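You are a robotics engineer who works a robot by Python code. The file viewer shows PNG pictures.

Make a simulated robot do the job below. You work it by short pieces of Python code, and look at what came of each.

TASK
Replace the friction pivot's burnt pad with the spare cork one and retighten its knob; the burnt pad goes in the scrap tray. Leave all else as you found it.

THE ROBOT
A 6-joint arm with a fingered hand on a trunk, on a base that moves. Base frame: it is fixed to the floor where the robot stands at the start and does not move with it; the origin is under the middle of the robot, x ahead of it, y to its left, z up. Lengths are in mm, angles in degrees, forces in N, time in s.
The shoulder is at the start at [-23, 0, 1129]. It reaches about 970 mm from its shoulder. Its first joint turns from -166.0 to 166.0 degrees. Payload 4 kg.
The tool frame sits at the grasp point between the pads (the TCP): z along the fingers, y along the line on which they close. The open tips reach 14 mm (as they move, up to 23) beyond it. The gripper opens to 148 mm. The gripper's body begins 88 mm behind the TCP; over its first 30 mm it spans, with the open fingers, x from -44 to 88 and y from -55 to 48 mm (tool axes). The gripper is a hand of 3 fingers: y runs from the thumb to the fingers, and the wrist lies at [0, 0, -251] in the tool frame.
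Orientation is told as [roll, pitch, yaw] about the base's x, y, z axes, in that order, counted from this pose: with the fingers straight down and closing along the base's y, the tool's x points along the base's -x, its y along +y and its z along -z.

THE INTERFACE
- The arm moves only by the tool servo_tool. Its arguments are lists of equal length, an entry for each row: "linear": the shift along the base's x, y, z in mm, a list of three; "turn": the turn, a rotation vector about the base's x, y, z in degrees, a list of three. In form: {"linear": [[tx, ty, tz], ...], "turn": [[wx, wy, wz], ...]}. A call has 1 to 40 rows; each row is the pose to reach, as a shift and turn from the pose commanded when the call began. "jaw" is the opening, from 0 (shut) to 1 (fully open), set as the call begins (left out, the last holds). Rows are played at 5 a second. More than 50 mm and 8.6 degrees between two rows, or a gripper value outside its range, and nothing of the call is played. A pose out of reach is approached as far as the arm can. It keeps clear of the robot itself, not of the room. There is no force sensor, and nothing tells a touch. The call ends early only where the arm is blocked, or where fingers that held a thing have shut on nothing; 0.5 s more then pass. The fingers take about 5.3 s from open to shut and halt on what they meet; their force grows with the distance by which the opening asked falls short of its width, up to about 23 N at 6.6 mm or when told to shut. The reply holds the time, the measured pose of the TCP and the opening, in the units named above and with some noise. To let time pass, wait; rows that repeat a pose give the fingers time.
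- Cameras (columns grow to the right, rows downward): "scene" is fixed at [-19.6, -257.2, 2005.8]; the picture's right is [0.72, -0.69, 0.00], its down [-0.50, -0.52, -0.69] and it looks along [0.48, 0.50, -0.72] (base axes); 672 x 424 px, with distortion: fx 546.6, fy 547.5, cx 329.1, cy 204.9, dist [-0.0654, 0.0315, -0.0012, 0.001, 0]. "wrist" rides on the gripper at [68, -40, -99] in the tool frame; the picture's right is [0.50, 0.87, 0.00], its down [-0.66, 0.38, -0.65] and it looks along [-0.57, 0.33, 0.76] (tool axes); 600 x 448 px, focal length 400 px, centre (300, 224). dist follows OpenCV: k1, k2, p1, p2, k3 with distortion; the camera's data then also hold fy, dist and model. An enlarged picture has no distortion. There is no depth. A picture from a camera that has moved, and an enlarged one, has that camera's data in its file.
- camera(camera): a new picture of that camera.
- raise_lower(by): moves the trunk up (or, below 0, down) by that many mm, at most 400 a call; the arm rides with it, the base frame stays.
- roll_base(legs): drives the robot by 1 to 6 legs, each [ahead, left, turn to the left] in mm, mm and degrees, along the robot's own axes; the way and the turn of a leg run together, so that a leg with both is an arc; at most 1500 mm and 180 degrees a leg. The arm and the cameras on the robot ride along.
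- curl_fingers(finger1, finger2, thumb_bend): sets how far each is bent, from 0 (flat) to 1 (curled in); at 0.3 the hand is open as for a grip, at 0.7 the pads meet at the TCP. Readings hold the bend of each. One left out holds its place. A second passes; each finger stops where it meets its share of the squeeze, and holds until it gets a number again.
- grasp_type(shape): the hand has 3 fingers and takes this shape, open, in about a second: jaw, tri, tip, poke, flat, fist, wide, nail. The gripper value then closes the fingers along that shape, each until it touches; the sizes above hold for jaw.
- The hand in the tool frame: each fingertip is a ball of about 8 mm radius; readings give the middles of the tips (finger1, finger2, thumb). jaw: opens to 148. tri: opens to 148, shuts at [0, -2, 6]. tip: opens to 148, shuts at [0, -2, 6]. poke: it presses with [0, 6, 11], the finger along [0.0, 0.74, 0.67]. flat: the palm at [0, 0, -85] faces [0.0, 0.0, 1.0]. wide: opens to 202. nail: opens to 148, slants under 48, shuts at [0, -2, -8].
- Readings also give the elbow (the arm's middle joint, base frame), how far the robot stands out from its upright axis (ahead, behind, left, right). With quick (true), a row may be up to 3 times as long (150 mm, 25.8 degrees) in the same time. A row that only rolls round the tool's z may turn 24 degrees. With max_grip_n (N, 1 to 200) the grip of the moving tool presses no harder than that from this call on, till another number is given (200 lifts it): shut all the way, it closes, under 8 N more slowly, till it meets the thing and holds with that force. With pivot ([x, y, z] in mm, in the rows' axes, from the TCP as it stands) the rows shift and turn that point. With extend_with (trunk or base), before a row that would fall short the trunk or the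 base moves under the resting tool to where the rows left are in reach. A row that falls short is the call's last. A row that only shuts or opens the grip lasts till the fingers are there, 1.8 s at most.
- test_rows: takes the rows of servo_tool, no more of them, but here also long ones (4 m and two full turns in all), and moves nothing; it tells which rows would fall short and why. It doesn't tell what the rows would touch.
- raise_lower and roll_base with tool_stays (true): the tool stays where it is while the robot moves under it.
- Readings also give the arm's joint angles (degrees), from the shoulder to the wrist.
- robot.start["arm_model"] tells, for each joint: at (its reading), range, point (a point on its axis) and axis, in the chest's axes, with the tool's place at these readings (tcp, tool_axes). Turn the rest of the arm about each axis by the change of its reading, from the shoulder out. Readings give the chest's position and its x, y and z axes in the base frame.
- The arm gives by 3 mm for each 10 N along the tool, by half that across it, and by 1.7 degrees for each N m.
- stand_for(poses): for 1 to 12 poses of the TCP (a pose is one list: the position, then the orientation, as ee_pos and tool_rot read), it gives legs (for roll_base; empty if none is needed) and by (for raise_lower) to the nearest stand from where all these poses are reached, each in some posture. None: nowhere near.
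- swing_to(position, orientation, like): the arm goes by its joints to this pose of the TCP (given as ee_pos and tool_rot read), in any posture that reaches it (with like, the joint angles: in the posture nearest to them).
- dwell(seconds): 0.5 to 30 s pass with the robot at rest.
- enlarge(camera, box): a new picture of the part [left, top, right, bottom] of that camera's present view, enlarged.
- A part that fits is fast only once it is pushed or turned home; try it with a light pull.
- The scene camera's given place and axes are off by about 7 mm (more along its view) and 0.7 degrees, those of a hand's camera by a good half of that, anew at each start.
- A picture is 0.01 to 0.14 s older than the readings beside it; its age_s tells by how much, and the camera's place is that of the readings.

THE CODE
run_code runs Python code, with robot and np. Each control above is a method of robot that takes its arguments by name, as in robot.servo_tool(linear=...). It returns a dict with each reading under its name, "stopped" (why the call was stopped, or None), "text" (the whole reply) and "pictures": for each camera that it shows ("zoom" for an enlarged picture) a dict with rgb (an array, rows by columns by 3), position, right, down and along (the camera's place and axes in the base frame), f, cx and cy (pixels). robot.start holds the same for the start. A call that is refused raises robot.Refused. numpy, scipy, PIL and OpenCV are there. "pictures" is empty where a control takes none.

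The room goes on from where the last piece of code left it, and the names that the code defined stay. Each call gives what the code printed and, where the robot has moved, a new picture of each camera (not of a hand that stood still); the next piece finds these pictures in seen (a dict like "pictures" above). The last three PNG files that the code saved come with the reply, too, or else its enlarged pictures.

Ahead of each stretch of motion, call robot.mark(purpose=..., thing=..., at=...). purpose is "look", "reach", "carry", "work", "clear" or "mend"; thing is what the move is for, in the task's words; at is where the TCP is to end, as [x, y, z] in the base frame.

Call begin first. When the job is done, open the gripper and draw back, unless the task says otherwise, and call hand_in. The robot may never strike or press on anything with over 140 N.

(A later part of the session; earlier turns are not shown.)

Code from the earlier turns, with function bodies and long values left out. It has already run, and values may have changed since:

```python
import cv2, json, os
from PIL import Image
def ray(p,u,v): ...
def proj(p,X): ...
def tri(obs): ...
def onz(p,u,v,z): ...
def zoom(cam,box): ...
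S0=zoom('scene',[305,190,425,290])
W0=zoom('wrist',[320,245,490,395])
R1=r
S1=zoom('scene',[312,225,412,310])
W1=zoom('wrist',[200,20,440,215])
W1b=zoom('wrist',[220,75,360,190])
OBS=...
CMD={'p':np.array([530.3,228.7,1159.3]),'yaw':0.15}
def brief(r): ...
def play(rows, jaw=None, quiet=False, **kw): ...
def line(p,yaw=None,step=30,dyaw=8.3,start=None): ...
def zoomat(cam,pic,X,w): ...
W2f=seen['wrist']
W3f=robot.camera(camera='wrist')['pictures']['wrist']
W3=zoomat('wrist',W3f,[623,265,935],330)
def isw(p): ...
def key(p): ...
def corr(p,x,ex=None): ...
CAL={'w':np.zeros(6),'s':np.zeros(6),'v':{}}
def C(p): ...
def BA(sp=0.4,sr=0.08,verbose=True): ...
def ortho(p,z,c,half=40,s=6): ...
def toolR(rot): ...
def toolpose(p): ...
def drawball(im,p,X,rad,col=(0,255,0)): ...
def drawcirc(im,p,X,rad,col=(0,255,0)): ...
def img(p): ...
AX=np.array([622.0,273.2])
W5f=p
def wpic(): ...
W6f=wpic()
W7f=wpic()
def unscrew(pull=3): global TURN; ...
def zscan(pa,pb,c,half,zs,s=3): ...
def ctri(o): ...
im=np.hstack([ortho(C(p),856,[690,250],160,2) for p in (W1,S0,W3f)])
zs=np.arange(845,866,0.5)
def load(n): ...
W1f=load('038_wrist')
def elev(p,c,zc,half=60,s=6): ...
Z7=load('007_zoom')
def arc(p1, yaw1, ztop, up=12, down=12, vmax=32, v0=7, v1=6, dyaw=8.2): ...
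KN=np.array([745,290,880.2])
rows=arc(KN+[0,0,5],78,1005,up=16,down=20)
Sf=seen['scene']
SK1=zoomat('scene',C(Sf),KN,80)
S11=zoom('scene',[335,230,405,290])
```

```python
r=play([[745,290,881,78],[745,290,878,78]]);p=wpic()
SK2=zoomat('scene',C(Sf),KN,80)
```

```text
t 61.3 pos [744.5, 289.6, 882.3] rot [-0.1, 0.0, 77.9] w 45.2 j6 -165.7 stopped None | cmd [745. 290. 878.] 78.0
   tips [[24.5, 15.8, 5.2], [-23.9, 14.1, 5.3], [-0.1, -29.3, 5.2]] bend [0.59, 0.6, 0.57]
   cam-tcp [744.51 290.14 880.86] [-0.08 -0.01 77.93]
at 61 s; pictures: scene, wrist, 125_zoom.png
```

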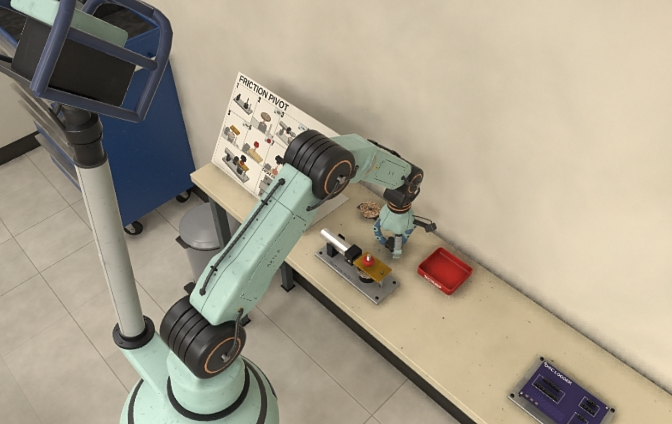

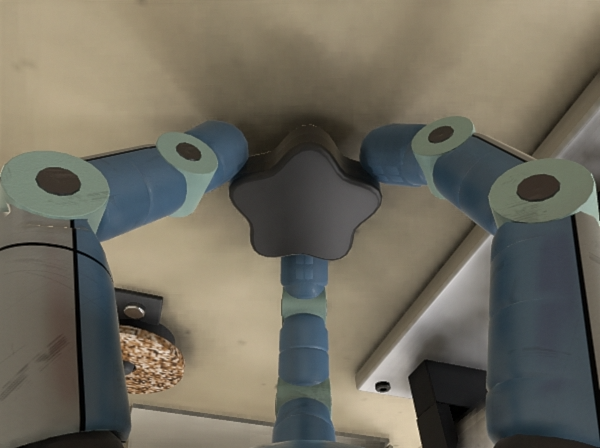

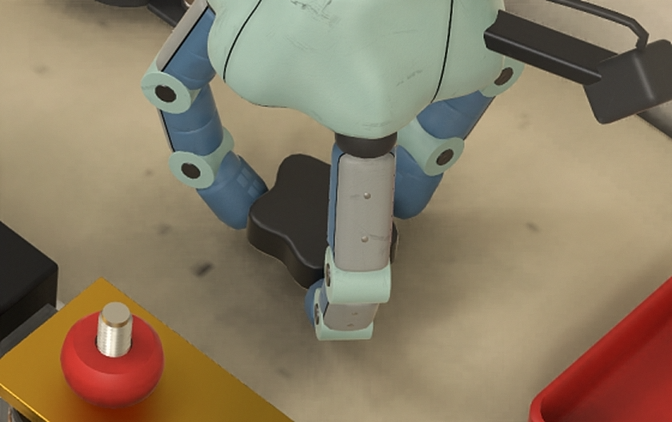

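```python
robot.mark(purpose='clear',thing="friction pivot's knob",at=[745,290,905])
r=play([[745,290,878,78]],jaw=0.42);WK=wpic()
Image.fromarray(img(WK)).save('a.png')
robot.mark(purpose='reach',thing="red spring of the friction pivot",at=[*AX,939])
rows=arc([*AX,972],0,985,up=22,down=3,v1=9);print(np.array(rows))
r=play(rows);W12f=wpic()
W12=zoomat('wrist',C(W12f),[622,270,925],300)
Image.fromarray(img(W12)).save('b.png')
S12=zoom('scene',[335,215,425,290]);Image.fromarray(img(S12)).save('c.png')
```

```text
t 62.3 pos [744.0, 291.6, 880.1] rot [-0.1, 0.0, 77.9] w 65.0 j6 -165.7 stopped None | cmd [745. 290. 878.] 78.0
   tips [[33.5, 20.1, 6.4], [-34.4, 19.2, 5.9], [0.4, -39.9, 4.5]] bend [0.53, 0.53, 0.52]
   cam-tcp [743.15 290.25 878.68] [-0.12  0.03 77.94]
[[745.   290.   884.55  78.  ]
 [745.   290.   891.1   78.  ]
 [744.99 290.   900.67  77.72]
 [744.44 289.92 916.34  71.17]
 [742.13 289.61 934.55  63.5 ]
 [737.17 288.93 952.21  55.83]
 [728.23 287.71 968.13  48.16]
 [714.27 285.8  979.71  40.49]
 [696.86 283.42 984.68  32.82]
 [678.66 280.94 985.    25.14]
 [660.46 278.45 984.74  17.47]
 [642.3  275.97 983.48   9.8 ]
 [626.69 273.84 980.     3.04]
 [622.   273.2  972.     0.  ]]
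t 66.1 pos [622.5, 273.5, 970.9] rot [0.1, 0.0, 0.1] w 63.1 j6 -89.8 stopped None | cmd [622.  273.2 972. ] 0.0
   tips [[33.5, 20.1, 6.4], [-34.4, 19.2, 5.9], [0.0, -38.4, 6.0]] bend [0.53, 0.53, 0.53]
   cam-tcp [622.02 273.96 970.27] [-0.02  0.02  0.07]
at 66 s; pictures: scene, wrist, a.png, b.png, c.png
```

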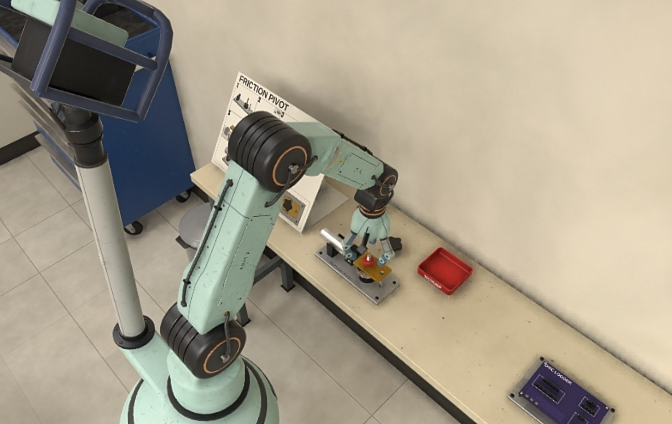

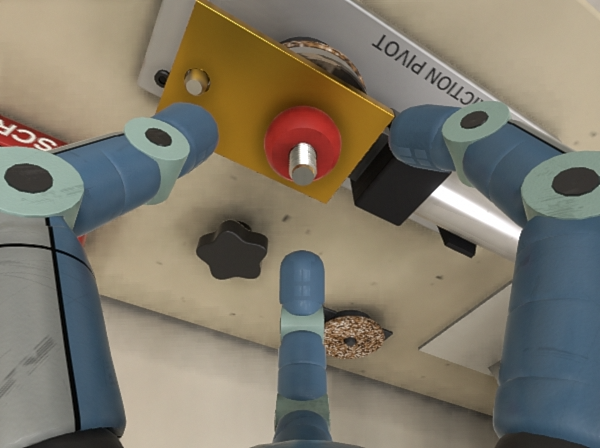

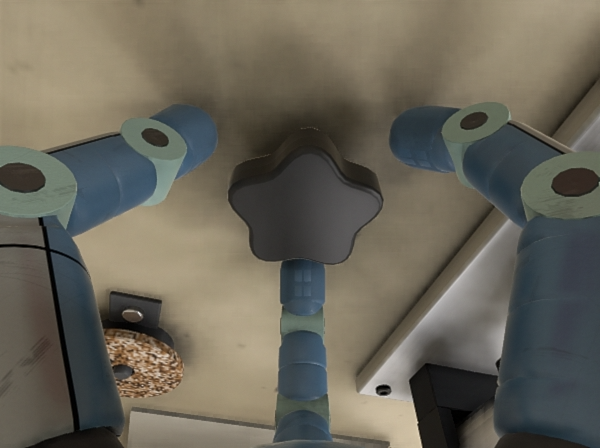

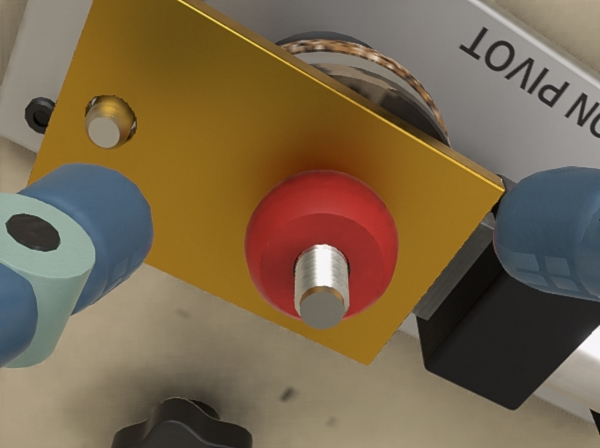

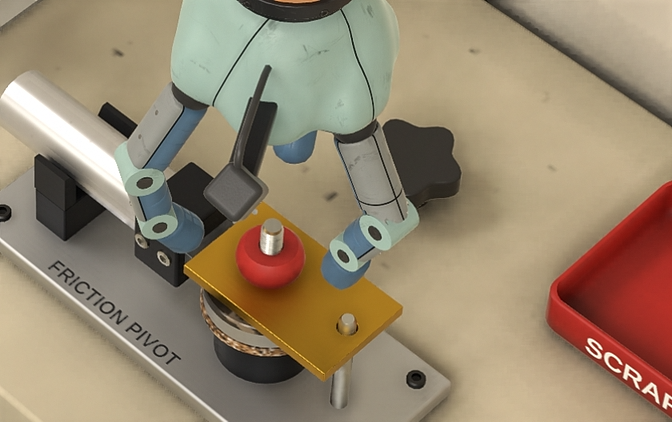

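```python
OBS['pin']+=[(W12,103.5,133.5),(S11,422,294.5),(W7f,341.5,24.5),(W5f,401,66.5)]
OBS['sA']+=[(W5f,446.5,47)]
OBS['sB']+=[(W12,41,114),(S11,507,368)]
OBS['pC']+=[(W12,504,190),(S11,217,224),(W6f,208,102)]
OBS['pD']=[(W12,369,365),(W3,135,151),(S11,317,147),(W6f,336,44)]
OBS['stud']=[(W12,321.5,309.5),(S11,327,177),(SK1,115,312.5)]
OBS['spin']+=[(W12f,351,342.5),(WK,121,372)]
OBS['hscr']+=[(WK,132,316)]
BA(sp=0.6,sr=0.08)
for n,o in [('blk front-right top',[(W1b,491,255),(S11,207,181),(W3,139,332)]),('blk back-right top',[(W1b,409,361),(S11,278,134),(W12,425,369)]),('blk back-left top',[(W1b,497,404),(S11,228,98),(W12,516,408),(W3,56,247)])]):
    print(n,*ctri(o))
```

```text
Traceback (most recent call last):
  File "code31", line 11
    for n,o in [('blk front-right top',[(W1b,491,255),(S11,207,181),(W3,139,332)]),('blk back-right top',[(W1b,409,361),(S11,278,134),(W12,425,369)]),('blk back-left top',[(W1b,497,404),(S11,228,98),(W12,516,408),(W3,56,247)])]):
                                                                                                                                                                                                                                   ^
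SyntaxError: unmatched ')'
at 66 s; pictures: none, as the robot has not moved
```

```python
OBS['pin']+=[(W12,103.5,133.5),(S11,422,294.5),(W7f,341.5,24.5),(W5f,401,66.5)]
OBS['sA']+=[(W5f,446.5,47)]
OBS['sB']+=[(W12,41,114),(S11,507,368)]
OBS['pC']+=[(W12,504,190),(S11,217,224),(W6f,208,102)]
OBS['pD']=[(W12,369,365),(W3,135,151),(S11,317,147),(W6f,336,44)]
OBS['stud']=[(W12,321.5,309.5),(S11,327,177),(SK1,115,312.5)]
OBS['spin']+=[(W12f,351,342.5),(WK,121,372)]
OBS['hscr']+=[(WK,132,316)]
BA(sp=0.6,sr=0.08)
print(ctri([(W1b,491,255),(S11,207,181)]))
print(ctri([(W1b,409,361),(S11,278,134),(W12,425,369),(W3,125,195)]))
print(ctri([(W1b,497,404),(S11,228,98),(W12,516,408),(W3,56,247)]))
```

```text
cost 26.11975905021162 wrist [-1.48 -0.51 -0.65  0.08  0.23 -0.16] [0.55 2.04 2.32 0.11 0.11 0.16] 
scene [ 0.06  8.87 -7.87  0.14 -0.12  0.28]
(np.float64(273.4), np.float64(-82.5), np.float64(1258.4)) [-0.    0.09 -0.18 -0.03  0.03  0.03]
(np.float64(461.8), np.float64(188.9), np.float64(1258.3)) [-0.07  0.47  0.33  0.02  0.05 -0.01]
(np.float64(553.7), np.float64(234.4), np.float64(1069.4)) [-0.76 -0.61  0.06 -0.   -0.01 -0.02]
(np.float64(586.8), np.float64(331.7), np.float64(1179.5)) [ 0.53 -0.39 -0.19 -0.04 -0.03  0.03]
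(np.float64(645.5), np.float64(198.5), np.float64(1064.0)) [ 0.22  0.39  0.03  0.01 -0.01 -0.  ]
(np.float64(654.4), np.float64(344.7), np.float64(1063.5)) [-0.36  0.05  0.08  0.    0.02 -0.  ]
(np.float64(679.9), np.float64(220.9), np.float64(1062.5)) [ 0.37 -0.03 -0.21  0.01 -0.01 -0.01]
(np.float64(687.1), np.float64(228.3), np.float64(1110.9)) [-0.09 -0.03 -0.05 -0.   -0.01  0.  ]
(np.float64(767.3), np.float64(215.2), np.float64(977.9)) [ 0.07  0.03  0.14  0.01 -0.   -0.01]
sA [589.74 210.5  865.12] [0.39 0.39 3.2 ] [0.2, 0.5, 1.3, 0.5, 0.5, 1.1]
sB [655.12 210.73 866.28] [0.67 0.48 3.27] [1.0, 0.7, 0.4, 1.0, 1.1]
sC [587.74 411.53 865.97] [0.89 1.24 3.53] [0.2, 0.2, 0.3]
pin [622.87 227.82 925.29] [0.37 0.36 3.14] [0.8, 0.5, 0.3, 0.1, 0.3, 1.0, 1.1, 0.3, 1.3]
pA [597.1  217.91 919.27] [0.38 0.37 3.15] [1.3, 0.6, 1.5, 0.7, 0.9]
pB [648.78 218.19 919.12] [0.46 0.43 3.17] [1.0, 0.9, 1.1, 0.9]
pC [596.27 301.5  919.42] [0.43 0.42 3.17] [1.4, 1.3, 1.8, 0.7, 1.7, 0.4]
c1 [600.6  332.26 905.03] [0.67 0.74 3.35] [0.3, 0.5, 1.1]
c2 [600.95 318.5  904.55] [0.64 0.68 3.32] [0.2, 0.5, 0.9]
spin [796.64 426.19 872.1 ] [1.01 1.14 3.28] [1.3, 0.3, 0.4, 0.6, 0.6]
hscr [796.29 393.37 859.73] [0.96 1.07 3.3 ] [0.2, 0.1, 1.1, 0.4]
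bA [578.44 199.29 861.8 ] [0.42 0.41 3.21] [1.1, 2.0, 0.2, 0.7, 0.6]
pD [647.68 302.02 919.18] [0.45 0.47 3.18] [0.8, 0.3, 2.3, 0.3]
stud [621.69 273.61 950.22] [1.77 1.24 4.27] [0.5, 0.5, 0.7]
(array([596.63, 307.39, 939.24]), [0.01, 0.01])
(array([640.33, 312.95, 921.52]), [0.55, 1.06, 0.15, 1.14])
(array([639.93, 339.55, 920.79]), [0.57, 0.87, 0.5, 0.24])
at 66 s; pictures: none, as the robot has not moved
```

```python
F1=zoom('wrist',[120,80,240,190]);F2=zoom('wrist',[250,240,350,330]);F3=zoom('wrist',[375,80,505,190])
t,R=toolpose(W12f);rr=38.9
tips=t+np.array([[0,-rr,5.8],[-rr*.866,rr/2,5.8],[rr*.866,rr/2,5.8]])@R.T
ims=[]
for F,X in zip((F1,F2,F3),tips):
    a=img(F);q=corr(F,CAL['w']);drawball(a,q,X,8);drawball(a,q,X-[0,0,3],8.5,(255,255,0));ims.append(a)
Image.fromarray(np.hstack(ims)).save('a.png')
Sx=zoom('scene',[340,230,390,275]);a=img(Sx)
for X in tips: drawball(a,C(Sx),X+CAL['v'][key(W12f)][:3],8);drawball(a,C(Sx),X+CAL['v'][key(W12f)][:3]-[0,0,3],8.5,(255,255,0))
Image.fromarray(a).save('b.png')
```

```text
at 66 s; pictures: a.png, b.png
```

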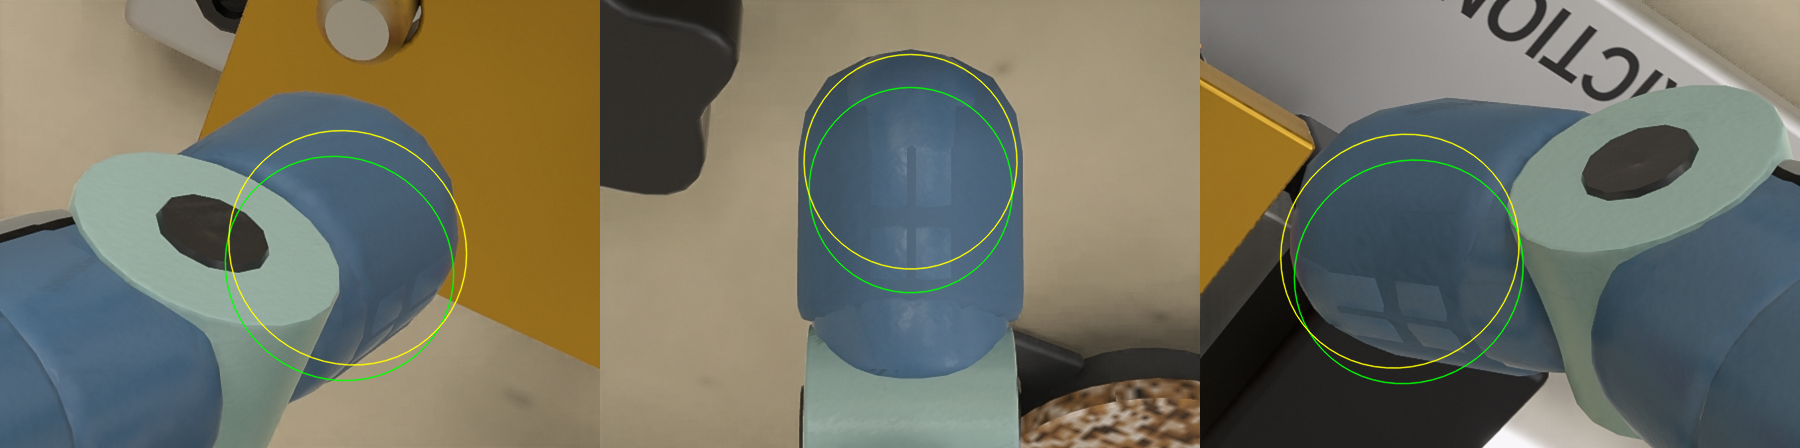

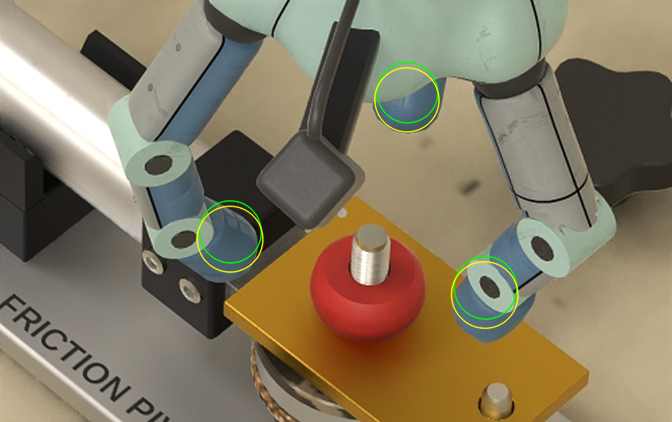

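```python
AX=np.array([622.1,273.4])
r=play([[*AX,z,0] for z in (963,955,948,943,939.8)],jaw=0.29);W13f=wpic()
Image.fromarray(img(W13f)).save('a.png')
r=play([[*CMD['p'],0]],jaw=0,max_grip_n=9);W14f=wpic()
W14=zoom('wrist',[190,90,420,262]);Image.fromarray(img(W14)).save('b.png')
S14=zoom('scene',[345,238,400,288]);Image.fromarray(img(S14)).save('c.png')
```

```text
t 67.5 pos [621.7, 273.7, 938.9] rot [0.0, 0.0, 0.1] w 43.0 j6 -89.7 stopped None | cmd [622.1 273.4 939.8] 0.0
   tips [[25.4, 13.0, 4.5], [-25.2, 13.7, 5.0], [-0.1, -28.5, 5.9]] bend [0.59, 0.59, 0.58]
   cam-tcp [620.21 272.98 939.03] [-0.01  0.13  0.09]
t 69.0 pos [622.0, 273.4, 938.9] rot [0.0, -0.1, 0.1] w 26.0 j6 -89.8 stopped None | cmd [622.1 273.4 939.8] 0.0
   tips [[17.3, 9.1, 5.2], [-18.4, 10.5, 5.2], [0.0, -18.7, 5.0]] bend [0.64, 0.63, 0.63]
   cam-tcp [620.5  272.7  939.02] [-0.    0.08  0.09]
at 69 s; pictures: scene, wrist, a.png, b.png, c.png
```

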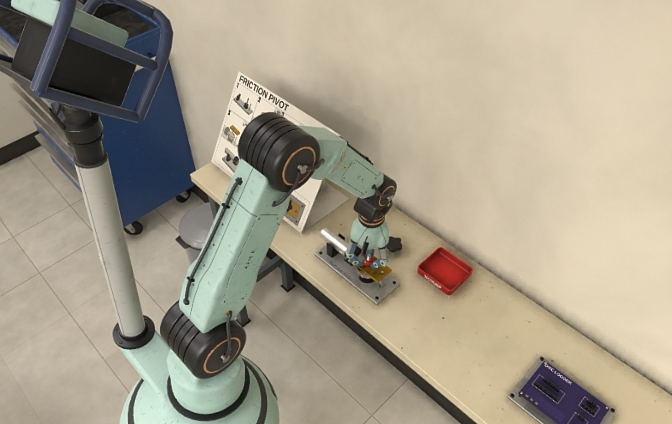

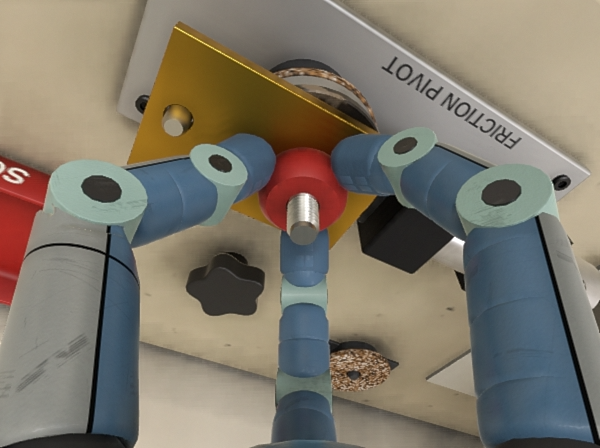

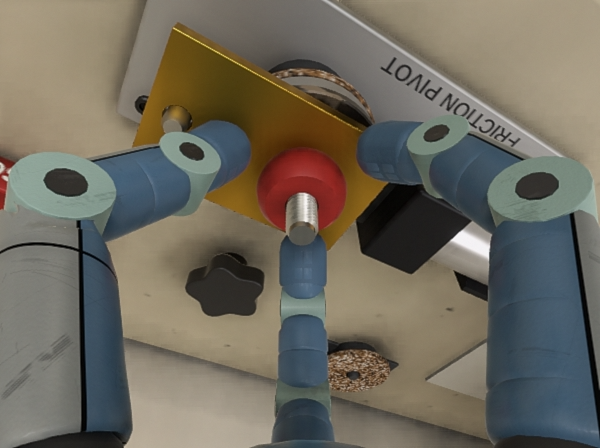

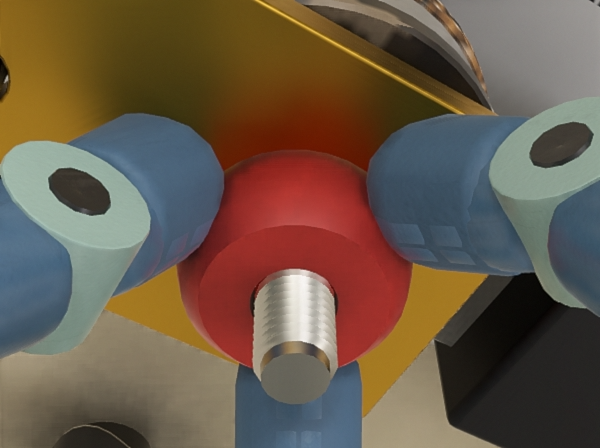

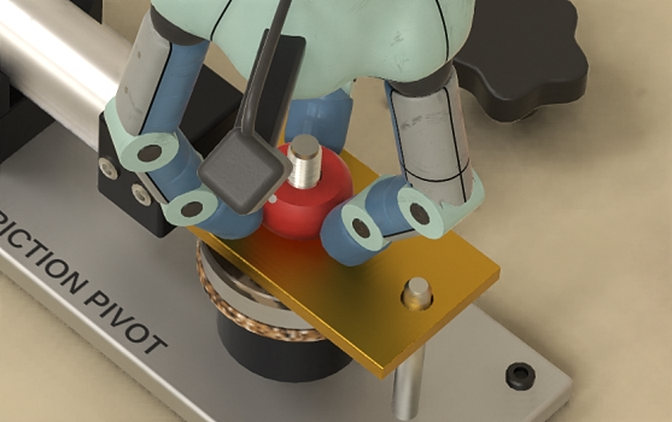

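```python
RD=np.array([675,45,873.0])
robot.mark(purpose='carry',thing="red spring of the friction pivot",at=RD.tolist())
r=play([[*AX,z,0] for z in (944,951,960,970,980)]);W15f=wpic()
W15=zoom('wrist',[190,60,420,262]);S15=zoom('scene',[345,230,405,288])
```

```text
t 70.3 pos [622.8, 274.1, 980.5] rot [0.1, -0.1, 0.1] w 24.7 j6 -89.7 stopped None | cmd [622.1 273.4 980. ] 0.0
   tips [[16.3, 9.1, 4.7], [-18.6, 11.2, 5.3], [0.3, -19.6, 6.4]] bend [0.64, 0.63, 0.63]
   cam-tcp [622.18 272.72 979.49] [-0.03 -0.01  0.06]
at 70 s; pictures: scene, wrist, 147_zoom.png, 148_zoom.png
```

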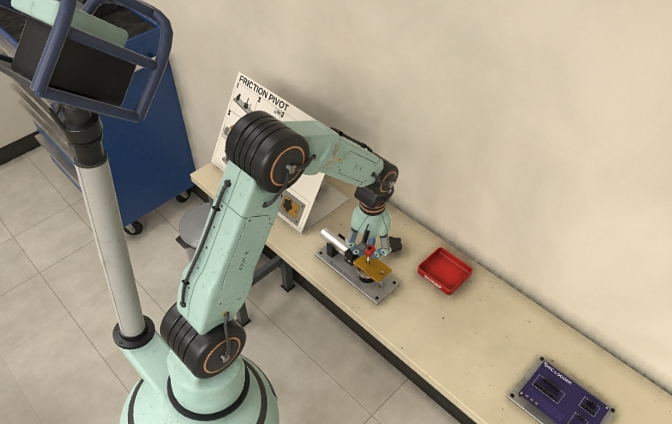

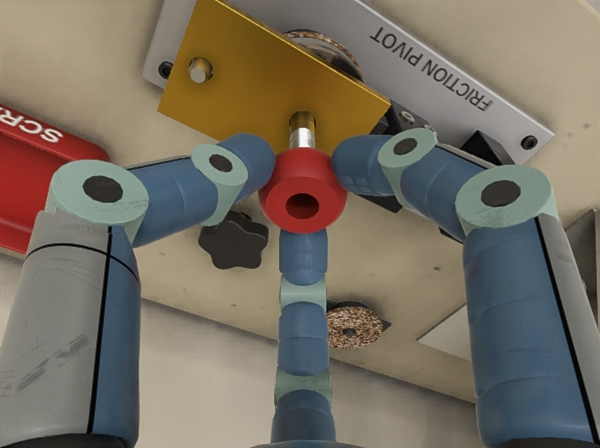

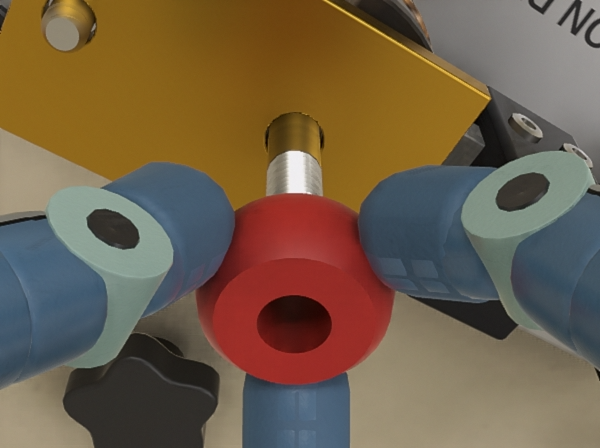

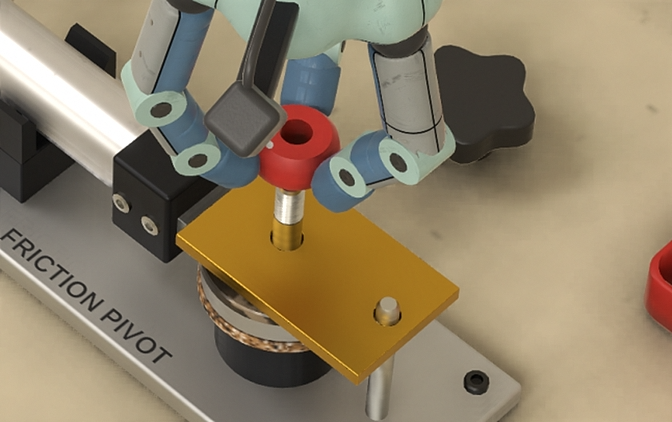

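```python
rows=arc([675,45,872.0],0,981,up=0.5,down=14,v0=14,v1=4.5,vmax=36);print(np.array(rows))
r=play(rows);W16f=wpic()
S16=zoomat('scene',C(Sf),RD,60)
```

```text
[[625.71 257.82 980.89   0.  ]
 [630.88 235.49 980.99   0.  ]
 [637.5  206.9  981.     0.  ]
 [645.21 173.6  981.     0.  ]
 [652.99 140.02 981.     0.  ]
 [660.77 106.44 981.     0.  ]
 [668.27  74.04 974.37   0.  ]
 [672.82  54.4  948.88   0.  ]
 [674.41  47.56 922.9    0.  ]
 [674.9   45.45 902.47   0.  ]
 [675.    45.02 888.34   0.  ]
 [675.    45.   880.62   0.  ]
 [675.    45.   876.31   0.  ]
 [675.    45.   872.     0.  ]]
t 73.3 pos [676.6, 45.9, 874.0] rot [0.1, -0.1, 0.1] w 24.7 j6 -117.2 stopped None | cmd [675.  45. 872.] 0.0
   tips [[16.3, 9.1, 4.7], [-18.6, 10.2, 5.9], [0.3, -19.6, 6.4]] bend [0.64, 0.63, 0.63]
   cam-tcp [676.9   46.1  874.34] [-0.02 -0.05  0.12]
at 73 s; pictures: scene, wrist, 152_zoom.png
```

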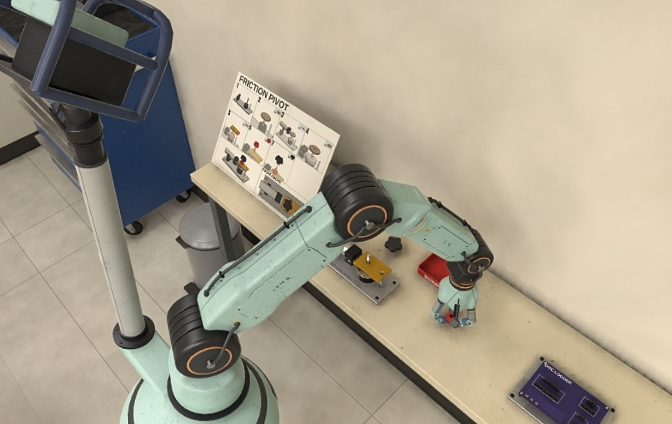

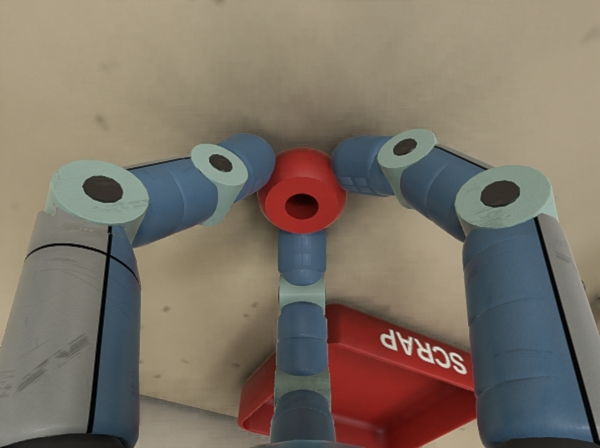

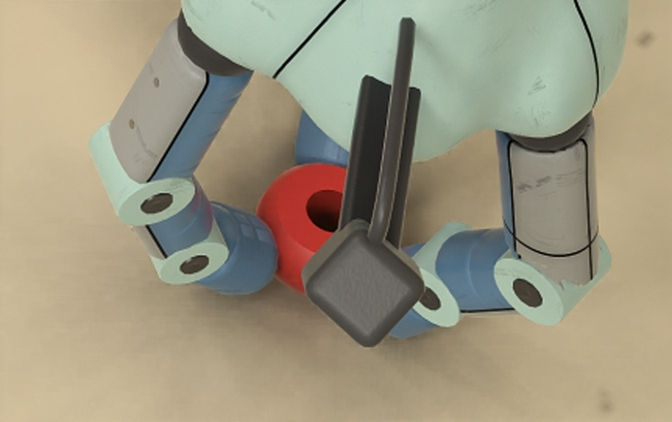

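```python
def shift(pa,pb,box):
    l,t,r_,b=box
    A=cv2.cvtColor(img(pa),cv2.COLOR_RGB2GRAY).astype(np.float32);B=cv2.cvtColor(img(pb),cv2.COLOR_RGB2GRAY).astype(np.float32)
    m=12;res=cv2.matchTemplate(B[t-m:b+m,l-m:r_+m],A[t:b,l:r_],cv2.TM_CCOEFF_NORMED)
    j,i=np.unravel_index(res.argmax(),res.shape);i=min(max(i,1),2*m-1);j=min(max(j,1),2*m-1)
    f=lambda a,b,c:0.5*(a-c)/(a-2*b+c)
    return np.array([i-m+f(*res[j,i-1:i+2]),j-m+f(*res[j-1:j+2,i]),res.max()])
print(shift(W15f,W16f,[275,180,330,230]))
r=play([[675,45,870.2,0]]);W17f=wpic();print(shift(W15f,W17f,[275,180,330,230]),shift(W15f,W17f,[200,148,240,180]))
robot.mark(purpose='clear',thing="red spring of the friction pivot",at=[675,45,900])
r=play([[675,45,870.2,0]],jaw=0.30);W18f=wpic();print(shift(W15f,W18f,[275,180,330,230]),shift(W13f,W18f,[170,138,210,168]))
Image.fromarray(img(W18f)).save('a.png')
S18=zoom('scene',[345,238,400,288]);Image.fromarray(img(S18)).save('b.png')
```

```text
[-0.47  0.08  0.94]
t 73.8 pos [676.5, 45.7, 873.8] rot [0.0, -0.4, 0.1] w 24.7 j6 -117.4 stopped None | cmd [675.   45.  870.2] 0.0
   tips [[16.3, 9.1, 4.7], [-18.6, 10.2, 5.9], [0.3, -19.6, 6.4]] bend [0.64, 0.63, 0.63]
   cam-tcp [676.08  46.29 873.98] [ 0.   -0.31  0.08]
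[-0.32  0.06  0.94] [0.02 0.02 1.  ]
t 75.1 pos [676.0, 46.3, 874.7] rot [0.1, -0.1, 0.1] w 50.6 j6 -117.3 stopped None | cmd [675.   45.  870.2] 0.0
   tips [[27.2, 14.5, 4.8], [-28.5, 15.5, 4.6], [-0.1, -31.9, 5.5]] bend [0.58, 0.57, 0.56]
   cam-tcp [675.86  47.49 872.5 ] [-0.03 -0.02  0.12]
[-2.13  0.61  0.95] [-5.96 -1.05  0.99]
at 75 s; pictures: scene, wrist, a.png, b.png
```

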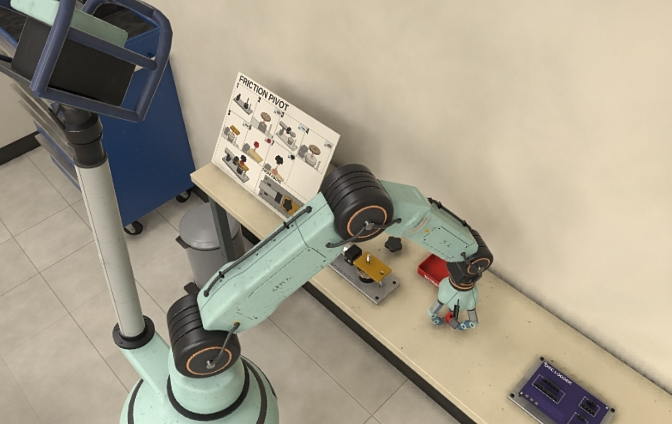

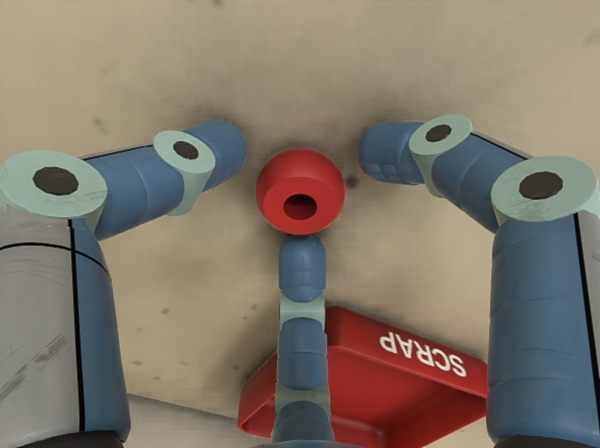

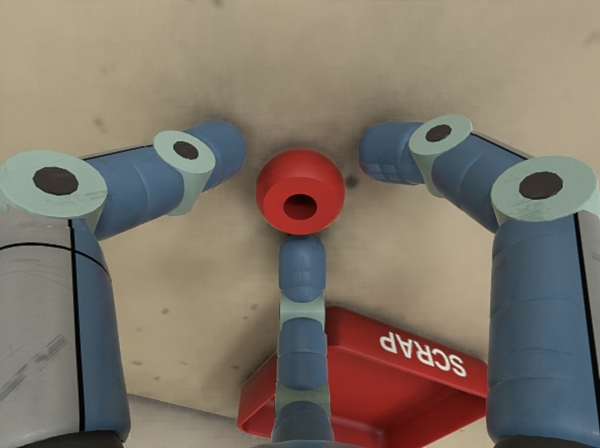

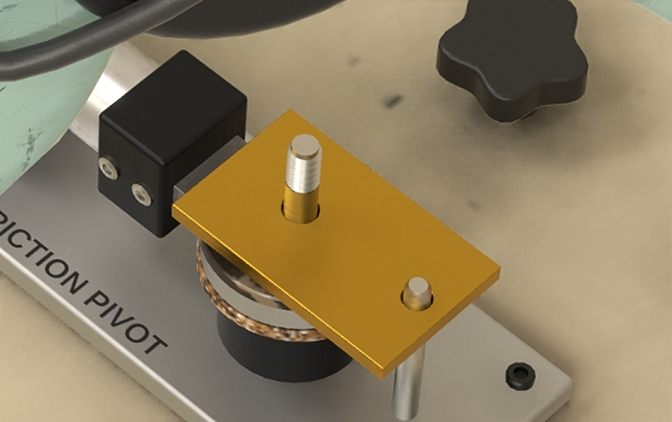

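```python
RD=np.array([675,45,872.0])
PL=np.array([622.7,238,926.5])
robot.mark(purpose='reach',thing="yellow pressure plate of the friction pivot",at=PL.tolist())
rows=arc(PL+[0,0,20],0.6,975,up=22,down=8,v0=9,v1=9,vmax=36);print(np.array(rows))
r=play(rows,jaw=0.55);W19f=wpic()
W19=zoom('wrist',[150,40,500,300])
```

```text
[[675.    45.   878.94   0.  ]
 [675.    45.   888.51   0.  ]
 [674.92  45.29 903.85   0.03]
 [674.25  47.76 925.63   0.08]
 [671.72  57.09 952.35   0.14]
 [664.83  82.51 972.89   0.22]
 [655.74 116.09 975.     0.3 ]
 [646.59 149.84 975.     0.37]
 [637.68 182.71 975.     0.45]
 [630.33 209.86 973.48   0.51]
 [624.94 229.74 967.48   0.56]
 [622.72 237.93 955.89   0.6 ]
 [622.7  238.   946.5    0.6 ]]
t 78.3 pos [622.2, 237.8, 946.5] rot [0.1, 0.2, 0.5] w 80.8 j6 -95.5 stopped None | cmd [622.7 238.  946.5] 0.6
   tips [[42.4, 24.4, 5.8], [-42.2, 23.6, 5.9], [0.8, -49.4, 5.5]] bend [0.48, 0.48, 0.48]
   cam-tcp [622.3  237.65 946.55] [0.03 0.14 0.51]
at 78 s; pictures: scene, wrist, 162_zoom.png
```

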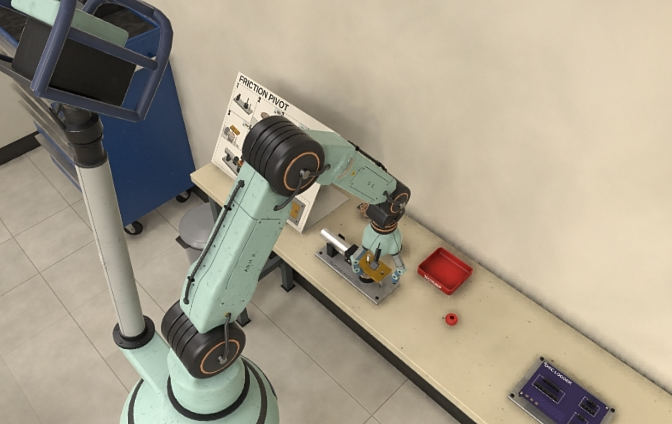

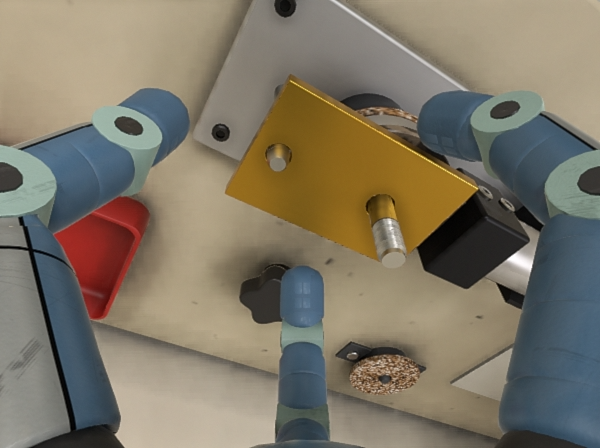

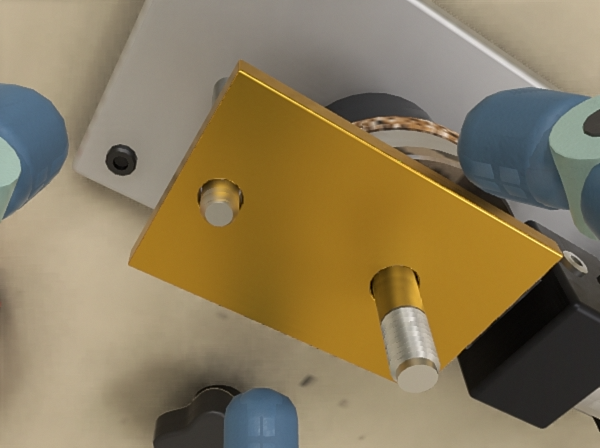

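```python
OBS['pin']+=[(W19,219,212.5)];OBS['sB']+=[(W19,121,160.5)];OBS['sA']+=[(W19f,286,7)]
OBS['pA']+=[(W19,238,69)];OBS['pB']+=[(W19,129,263.5)];OBS['pC']+=[(W19,563,256)]
OBS['stud']+=[(W19,418,378),(S18,306,146),(W14,296,380)]
OBS['sC']+=[(W14f,561.5,183),(W15f,529.5,143)];OBS['pin']+=[(W14f,173,127.5),(W15,62,36)];OBS['sB']+=[(W15f,166,69.5)]
OBS['spin']+=[(W19f,385.5,380),(W15f,349.5,333)];OBS['hscr']+=[(W19f,352.5,356.5)]
BA(sp=0.6,sr=0.08)
print(ctri([(W12f,231,255),(W13f,224,288),(S18,512,44)]))
Image.fromarray(np.hstack([ortho(C(p),879,[744,290]) for p in (WK,W12f,W13f,S18)])).save('a.png')
```

```text
cost 34.72494858657423 wrist [-1.26 -0.53 -0.56  0.08  0.2  -0.17] [0.45 2.   2.29 0.1  0.1  0.15] 
scene [-0.78  6.66 -7.89  0.04 -0.09  0.27]
(np.float64(273.4), np.float64(-82.5), np.float64(1258.4)) [ 0.05  0.09 -0.15 -0.03  0.03  0.03]
(np.float64(461.8), np.float64(188.9), np.float64(1258.3)) [-0.05  0.37  0.31  0.01  0.04 -0.01]
(np.float64(552.3), np.float64(233.1), np.float64(1038.2)) [ 0.57  0.17  0.07  0.02 -0.01 -0.  ]
(np.float64(553.7), np.float64(234.4), np.float64(1069.4)) [-0.63 -0.82  0.19 -0.01 -0.01 -0.03]
(np.float64(553.8), np.float64(233.2), np.float64(1078.6)) [-0.24  0.68 -0.14  0.04 -0.01  0.01]
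(np.float64(554.5), np.float64(197.5), np.float64(1045.8)) [-0.48 -0.39 -0.01 -0.05  0.03  0.  ]
(np.float64(586.8), np.float64(331.7), np.float64(1179.5)) [ 0.42 -0.53 -0.26 -0.04 -0.04  0.03]
(np.float64(645.5), np.float64(198.5), np.float64(1064.0)) [ 0.31  0.33  0.01  0.01 -0.01 -0.  ]
(np.float64(654.4), np.float64(344.7), np.float64(1063.5)) [-0.46  0.    0.12 -0.    0.02 -0.  ]
(np.float64(679.9), np.float64(220.9), np.float64(1062.5)) [ 0.4  -0.03 -0.23  0.01 -0.01 -0.01]
(np.float64(687.1), np.float64(228.3), np.float64(1110.9)) [-0.02 -0.06 -0.03 -0.   -0.01  0.  ]
(np.float64(767.3), np.float64(215.2), np.float64(977.9)) [ 0.09  0.02  0.12  0.01 -0.   -0.01]
sA [589.78 210.48 865.22] [0.37 0.35 3.13] [0.3, 0.8, 1.1, 0.5, 0.7, 1.2, 2.0]
sB [655.03 210.59 866.57] [0.61 0.4  3.21] [1.3, 0.6, 0.3, 0.8, 1.1, 0.6, 1.2]
sC [587.7  411.29 865.94] [0.66 0.97 3.28] [0.3, 0.1, 0.5, 0.4, 0.2]
pin [622.85 227.7  925.26] [0.32 0.31 3.08] [0.8, 0.5, 0.5, 0.2, 0.3, 1.6, 0.6, 0.4, 1.4, 0.7, 0.8, 0.4]
pA [597.1  217.7  919.04] [0.34 0.32 3.09] [1.8, 0.8, 2.1, 0.7, 0.8, 1.3]
pB [648.69 218.14 919.12] [0.42 0.36 3.1 ] [0.8, 0.6, 0.9, 1.2, 0.6]
pC [596.32 301.42 919.51] [0.38 0.37 3.1 ] [1.3, 1.9, 1.9, 0.9, 1.7, 0.4, 0.3]
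c1 [600.56 332.08 905.09] [0.64 0.7  3.27] [0.2, 0.5, 1.1]
c2 [600.9  318.32 904.63] [0.61 0.64 3.25] [0.1, 0.4, 1.0]
spin [796.51 425.89 872.11] [0.93 0.98 3.2 ] [1.4, 0.4, 0.4, 0.5, 0.6, 0.1, 0.5]
hscr [796.15 393.03 859.83] [0.87 0.92 3.22] [0.2, 0.2, 1.1, 0.4, 0.5]
bA [578.46 199.22 861.82] [0.4  0.37 3.14] [1.1, 1.8, 0.3, 0.6, 0.6]
pD [647.72 301.88 919.25] [0.4  0.4  3.11] [0.8, 0.2, 2.1, 0.2]
stud [621.81 273.52 950.26] [0.66 0.54 3.17] [0.2, 0.5, 1.1, 0.5, 1.8, 0.3]
(array([741.36, 289.46, 878.6 ]), [1.11, 2.45, 2.23])
at 78 s; pictures: a.png
```

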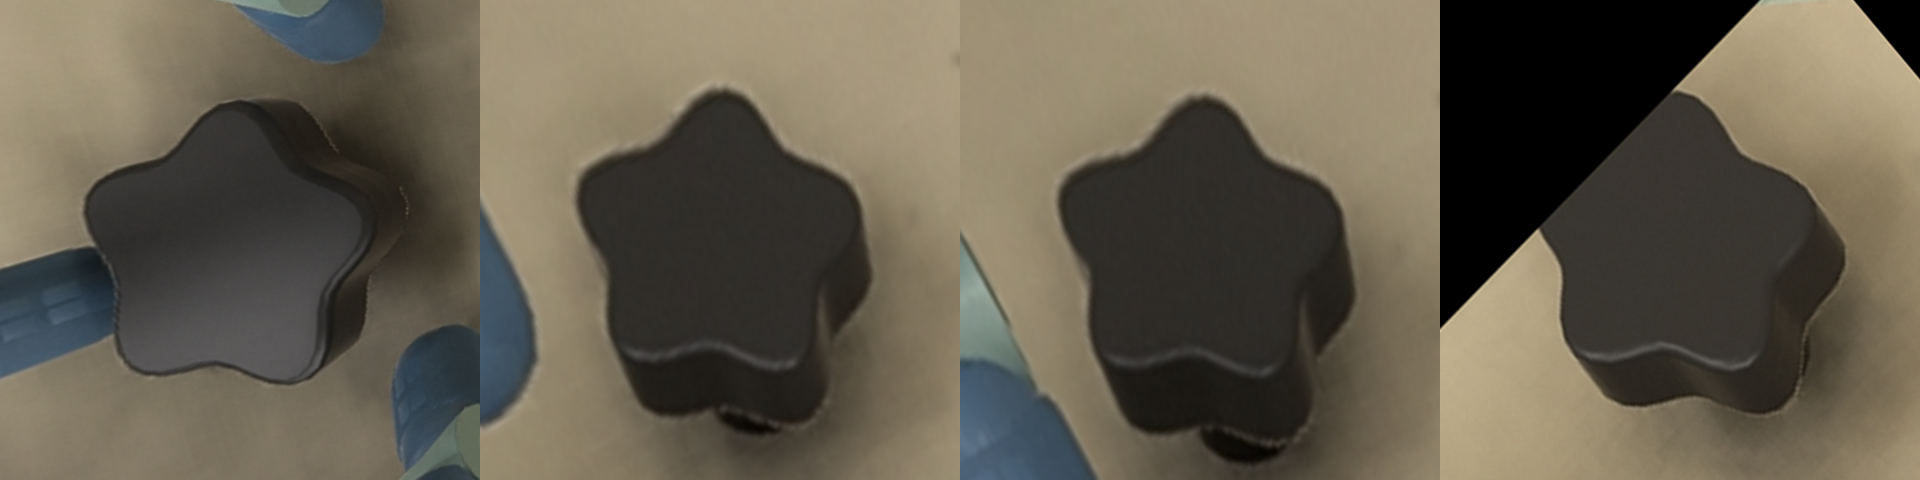

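```python
KC=np.array([743.3,291.3,879.2])
r=play([[622.9,238.3,z,0.6] for z in (938,931,926.5)],max_grip_n=13);W20f=wpic()
Image.fromarray(img(W20f)).save('a.png')
r=robot.curl_fingers(finger1=0.565,finger2=0.565,thumb_bend=0.61);brief(r);W21f=wpic()
W21=zoom('wrist',[150,60,510,330]);Image.fromarray(img(W21)).save('b.png')
S21=zoom('scene',[345,238,405,292]);Image.fromarray(img(S21)).save('c.png')
```

```text
t 79.3 pos [621.4, 238.4, 927.9] rot [0.1, 0.2, 0.5] w 80.8 j6 -95.5 stopped None | cmd [622.9 238.3 926.5] 0.6
   tips [[42.4, 24.4, 5.8], [-42.2, 23.6, 5.9], [0.8, -49.4, 5.5]] bend [0.48, 0.48, 0.48]
   cam-tcp [621.39 238.01 925.41] [0.04 0.18 0.55]
t 80.5 pos [621.9, 238.5, 928.3] rot [0.1, 0.2, 0.5] w 39.6 j6 -95.6 stopped None | cmd [622.9 238.3 926.5] 0.6
   tips [[32.1, 18.4, 7.9], [-32.0, 17.2, 6.6], [0.3, -26.7, 7.2]] bend [0.54, 0.55, 0.61]
   cam-tcp [621.88 238.14 925.78] [0.05 0.13 0.54]
at 80 s; pictures: scene, wrist, a.png, b.png, c.png
```

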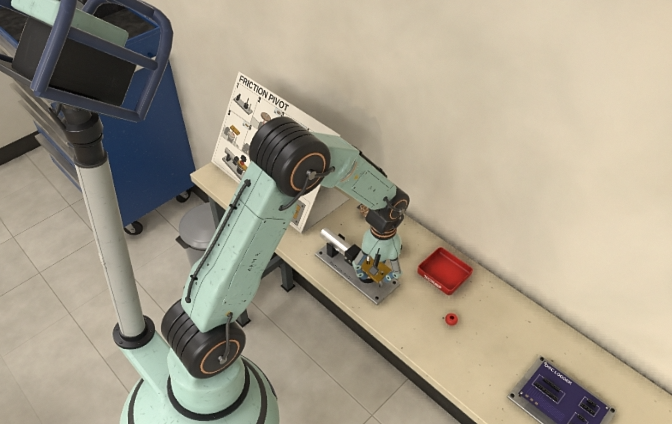

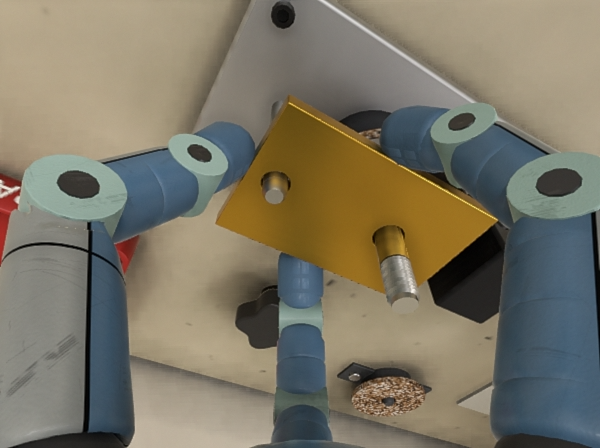

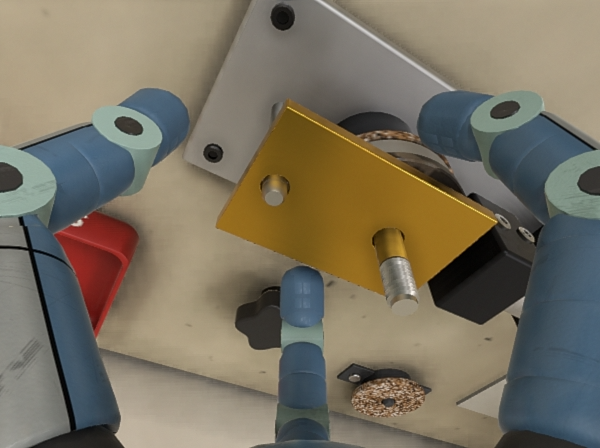

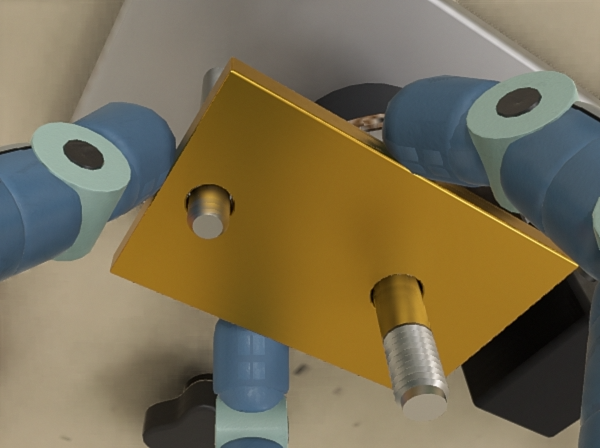

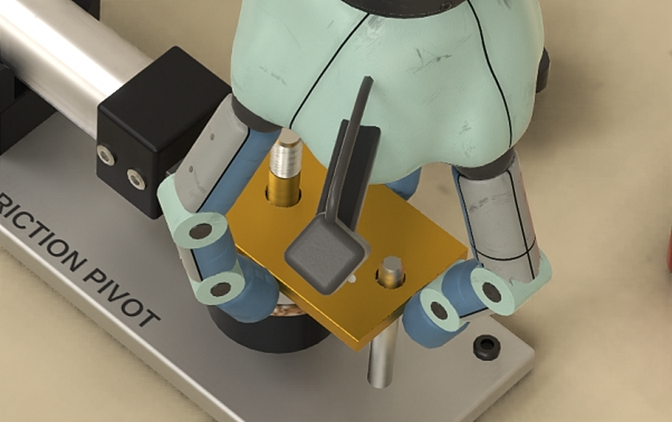

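```python
r=robot.curl_fingers(thumb_bend=0.625);brief(r);W22f=wpic()
print(shift(W21f,W22f,[180,138,215,170]),shift(W21f,W22f,[205,205,240,240]),shift(W21f,W22f,[275,88,305,118]))
W22=zoom('wrist',[150,60,510,330])
robot.mark(purpose='carry',thing="yellow pressure plate of the friction pivot",at=[744.3,270,892.5])
r=play([[622.9,238.3,z,0.6] for z in (929.5,934,940,947,955,964,972)]);W23f=wpic()
print(shift(W22f,W23f,[180,138,215,170]),shift(W22f,W23f,[205,205,240,240]),shift(W22f,W23f,[275,88,305,118]))
W23=zoom('wrist',[150,60,510,330])
S23=zoom('scene',[340,225,410,292])
```

```text
t 81.4 pos [623.7, 236.5, 927.1] rot [0.1, 0.2, 0.5] w 37.8 j6 -95.7 stopped None | cmd [622.9 238.3 926.5] 0.6
   tips [[31.9, 19.3, 6.5], [-32.4, 19.7, 7.0], [0.1, -23.5, 5.9]] bend [0.54, 0.54, 0.62]
   cam-tcp [623.12 236.28 926.35] [0.11 0.2  0.5 ]
[10.5   5.35  0.98] [7.2  3.36 0.97] [8.16 4.92 0.87]
t 83.2 pos [622.7, 238.9, 975.1] rot [0.1, 0.1, 0.5] w 34.2 j6 -95.3 stopped None | cmd [622.9 238.3 972. ] 0.6
   tips [[29.2, 17.3, 5.6], [-29.2, 17.0, 4.6], [0.1, -23.5, 5.9]] bend [0.56, 0.56, 0.62]
   cam-tcp [622.28 239.02 974.33] [-0.    0.05  0.62]
[ 0.43 -0.17  0.97] [-9.09 14.36  0.38] [-5.91  3.34  0.48]
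at 83 s; pictures: scene, wrist, 173_zoom.png, 176_zoom.png, 177_zoom.png
```

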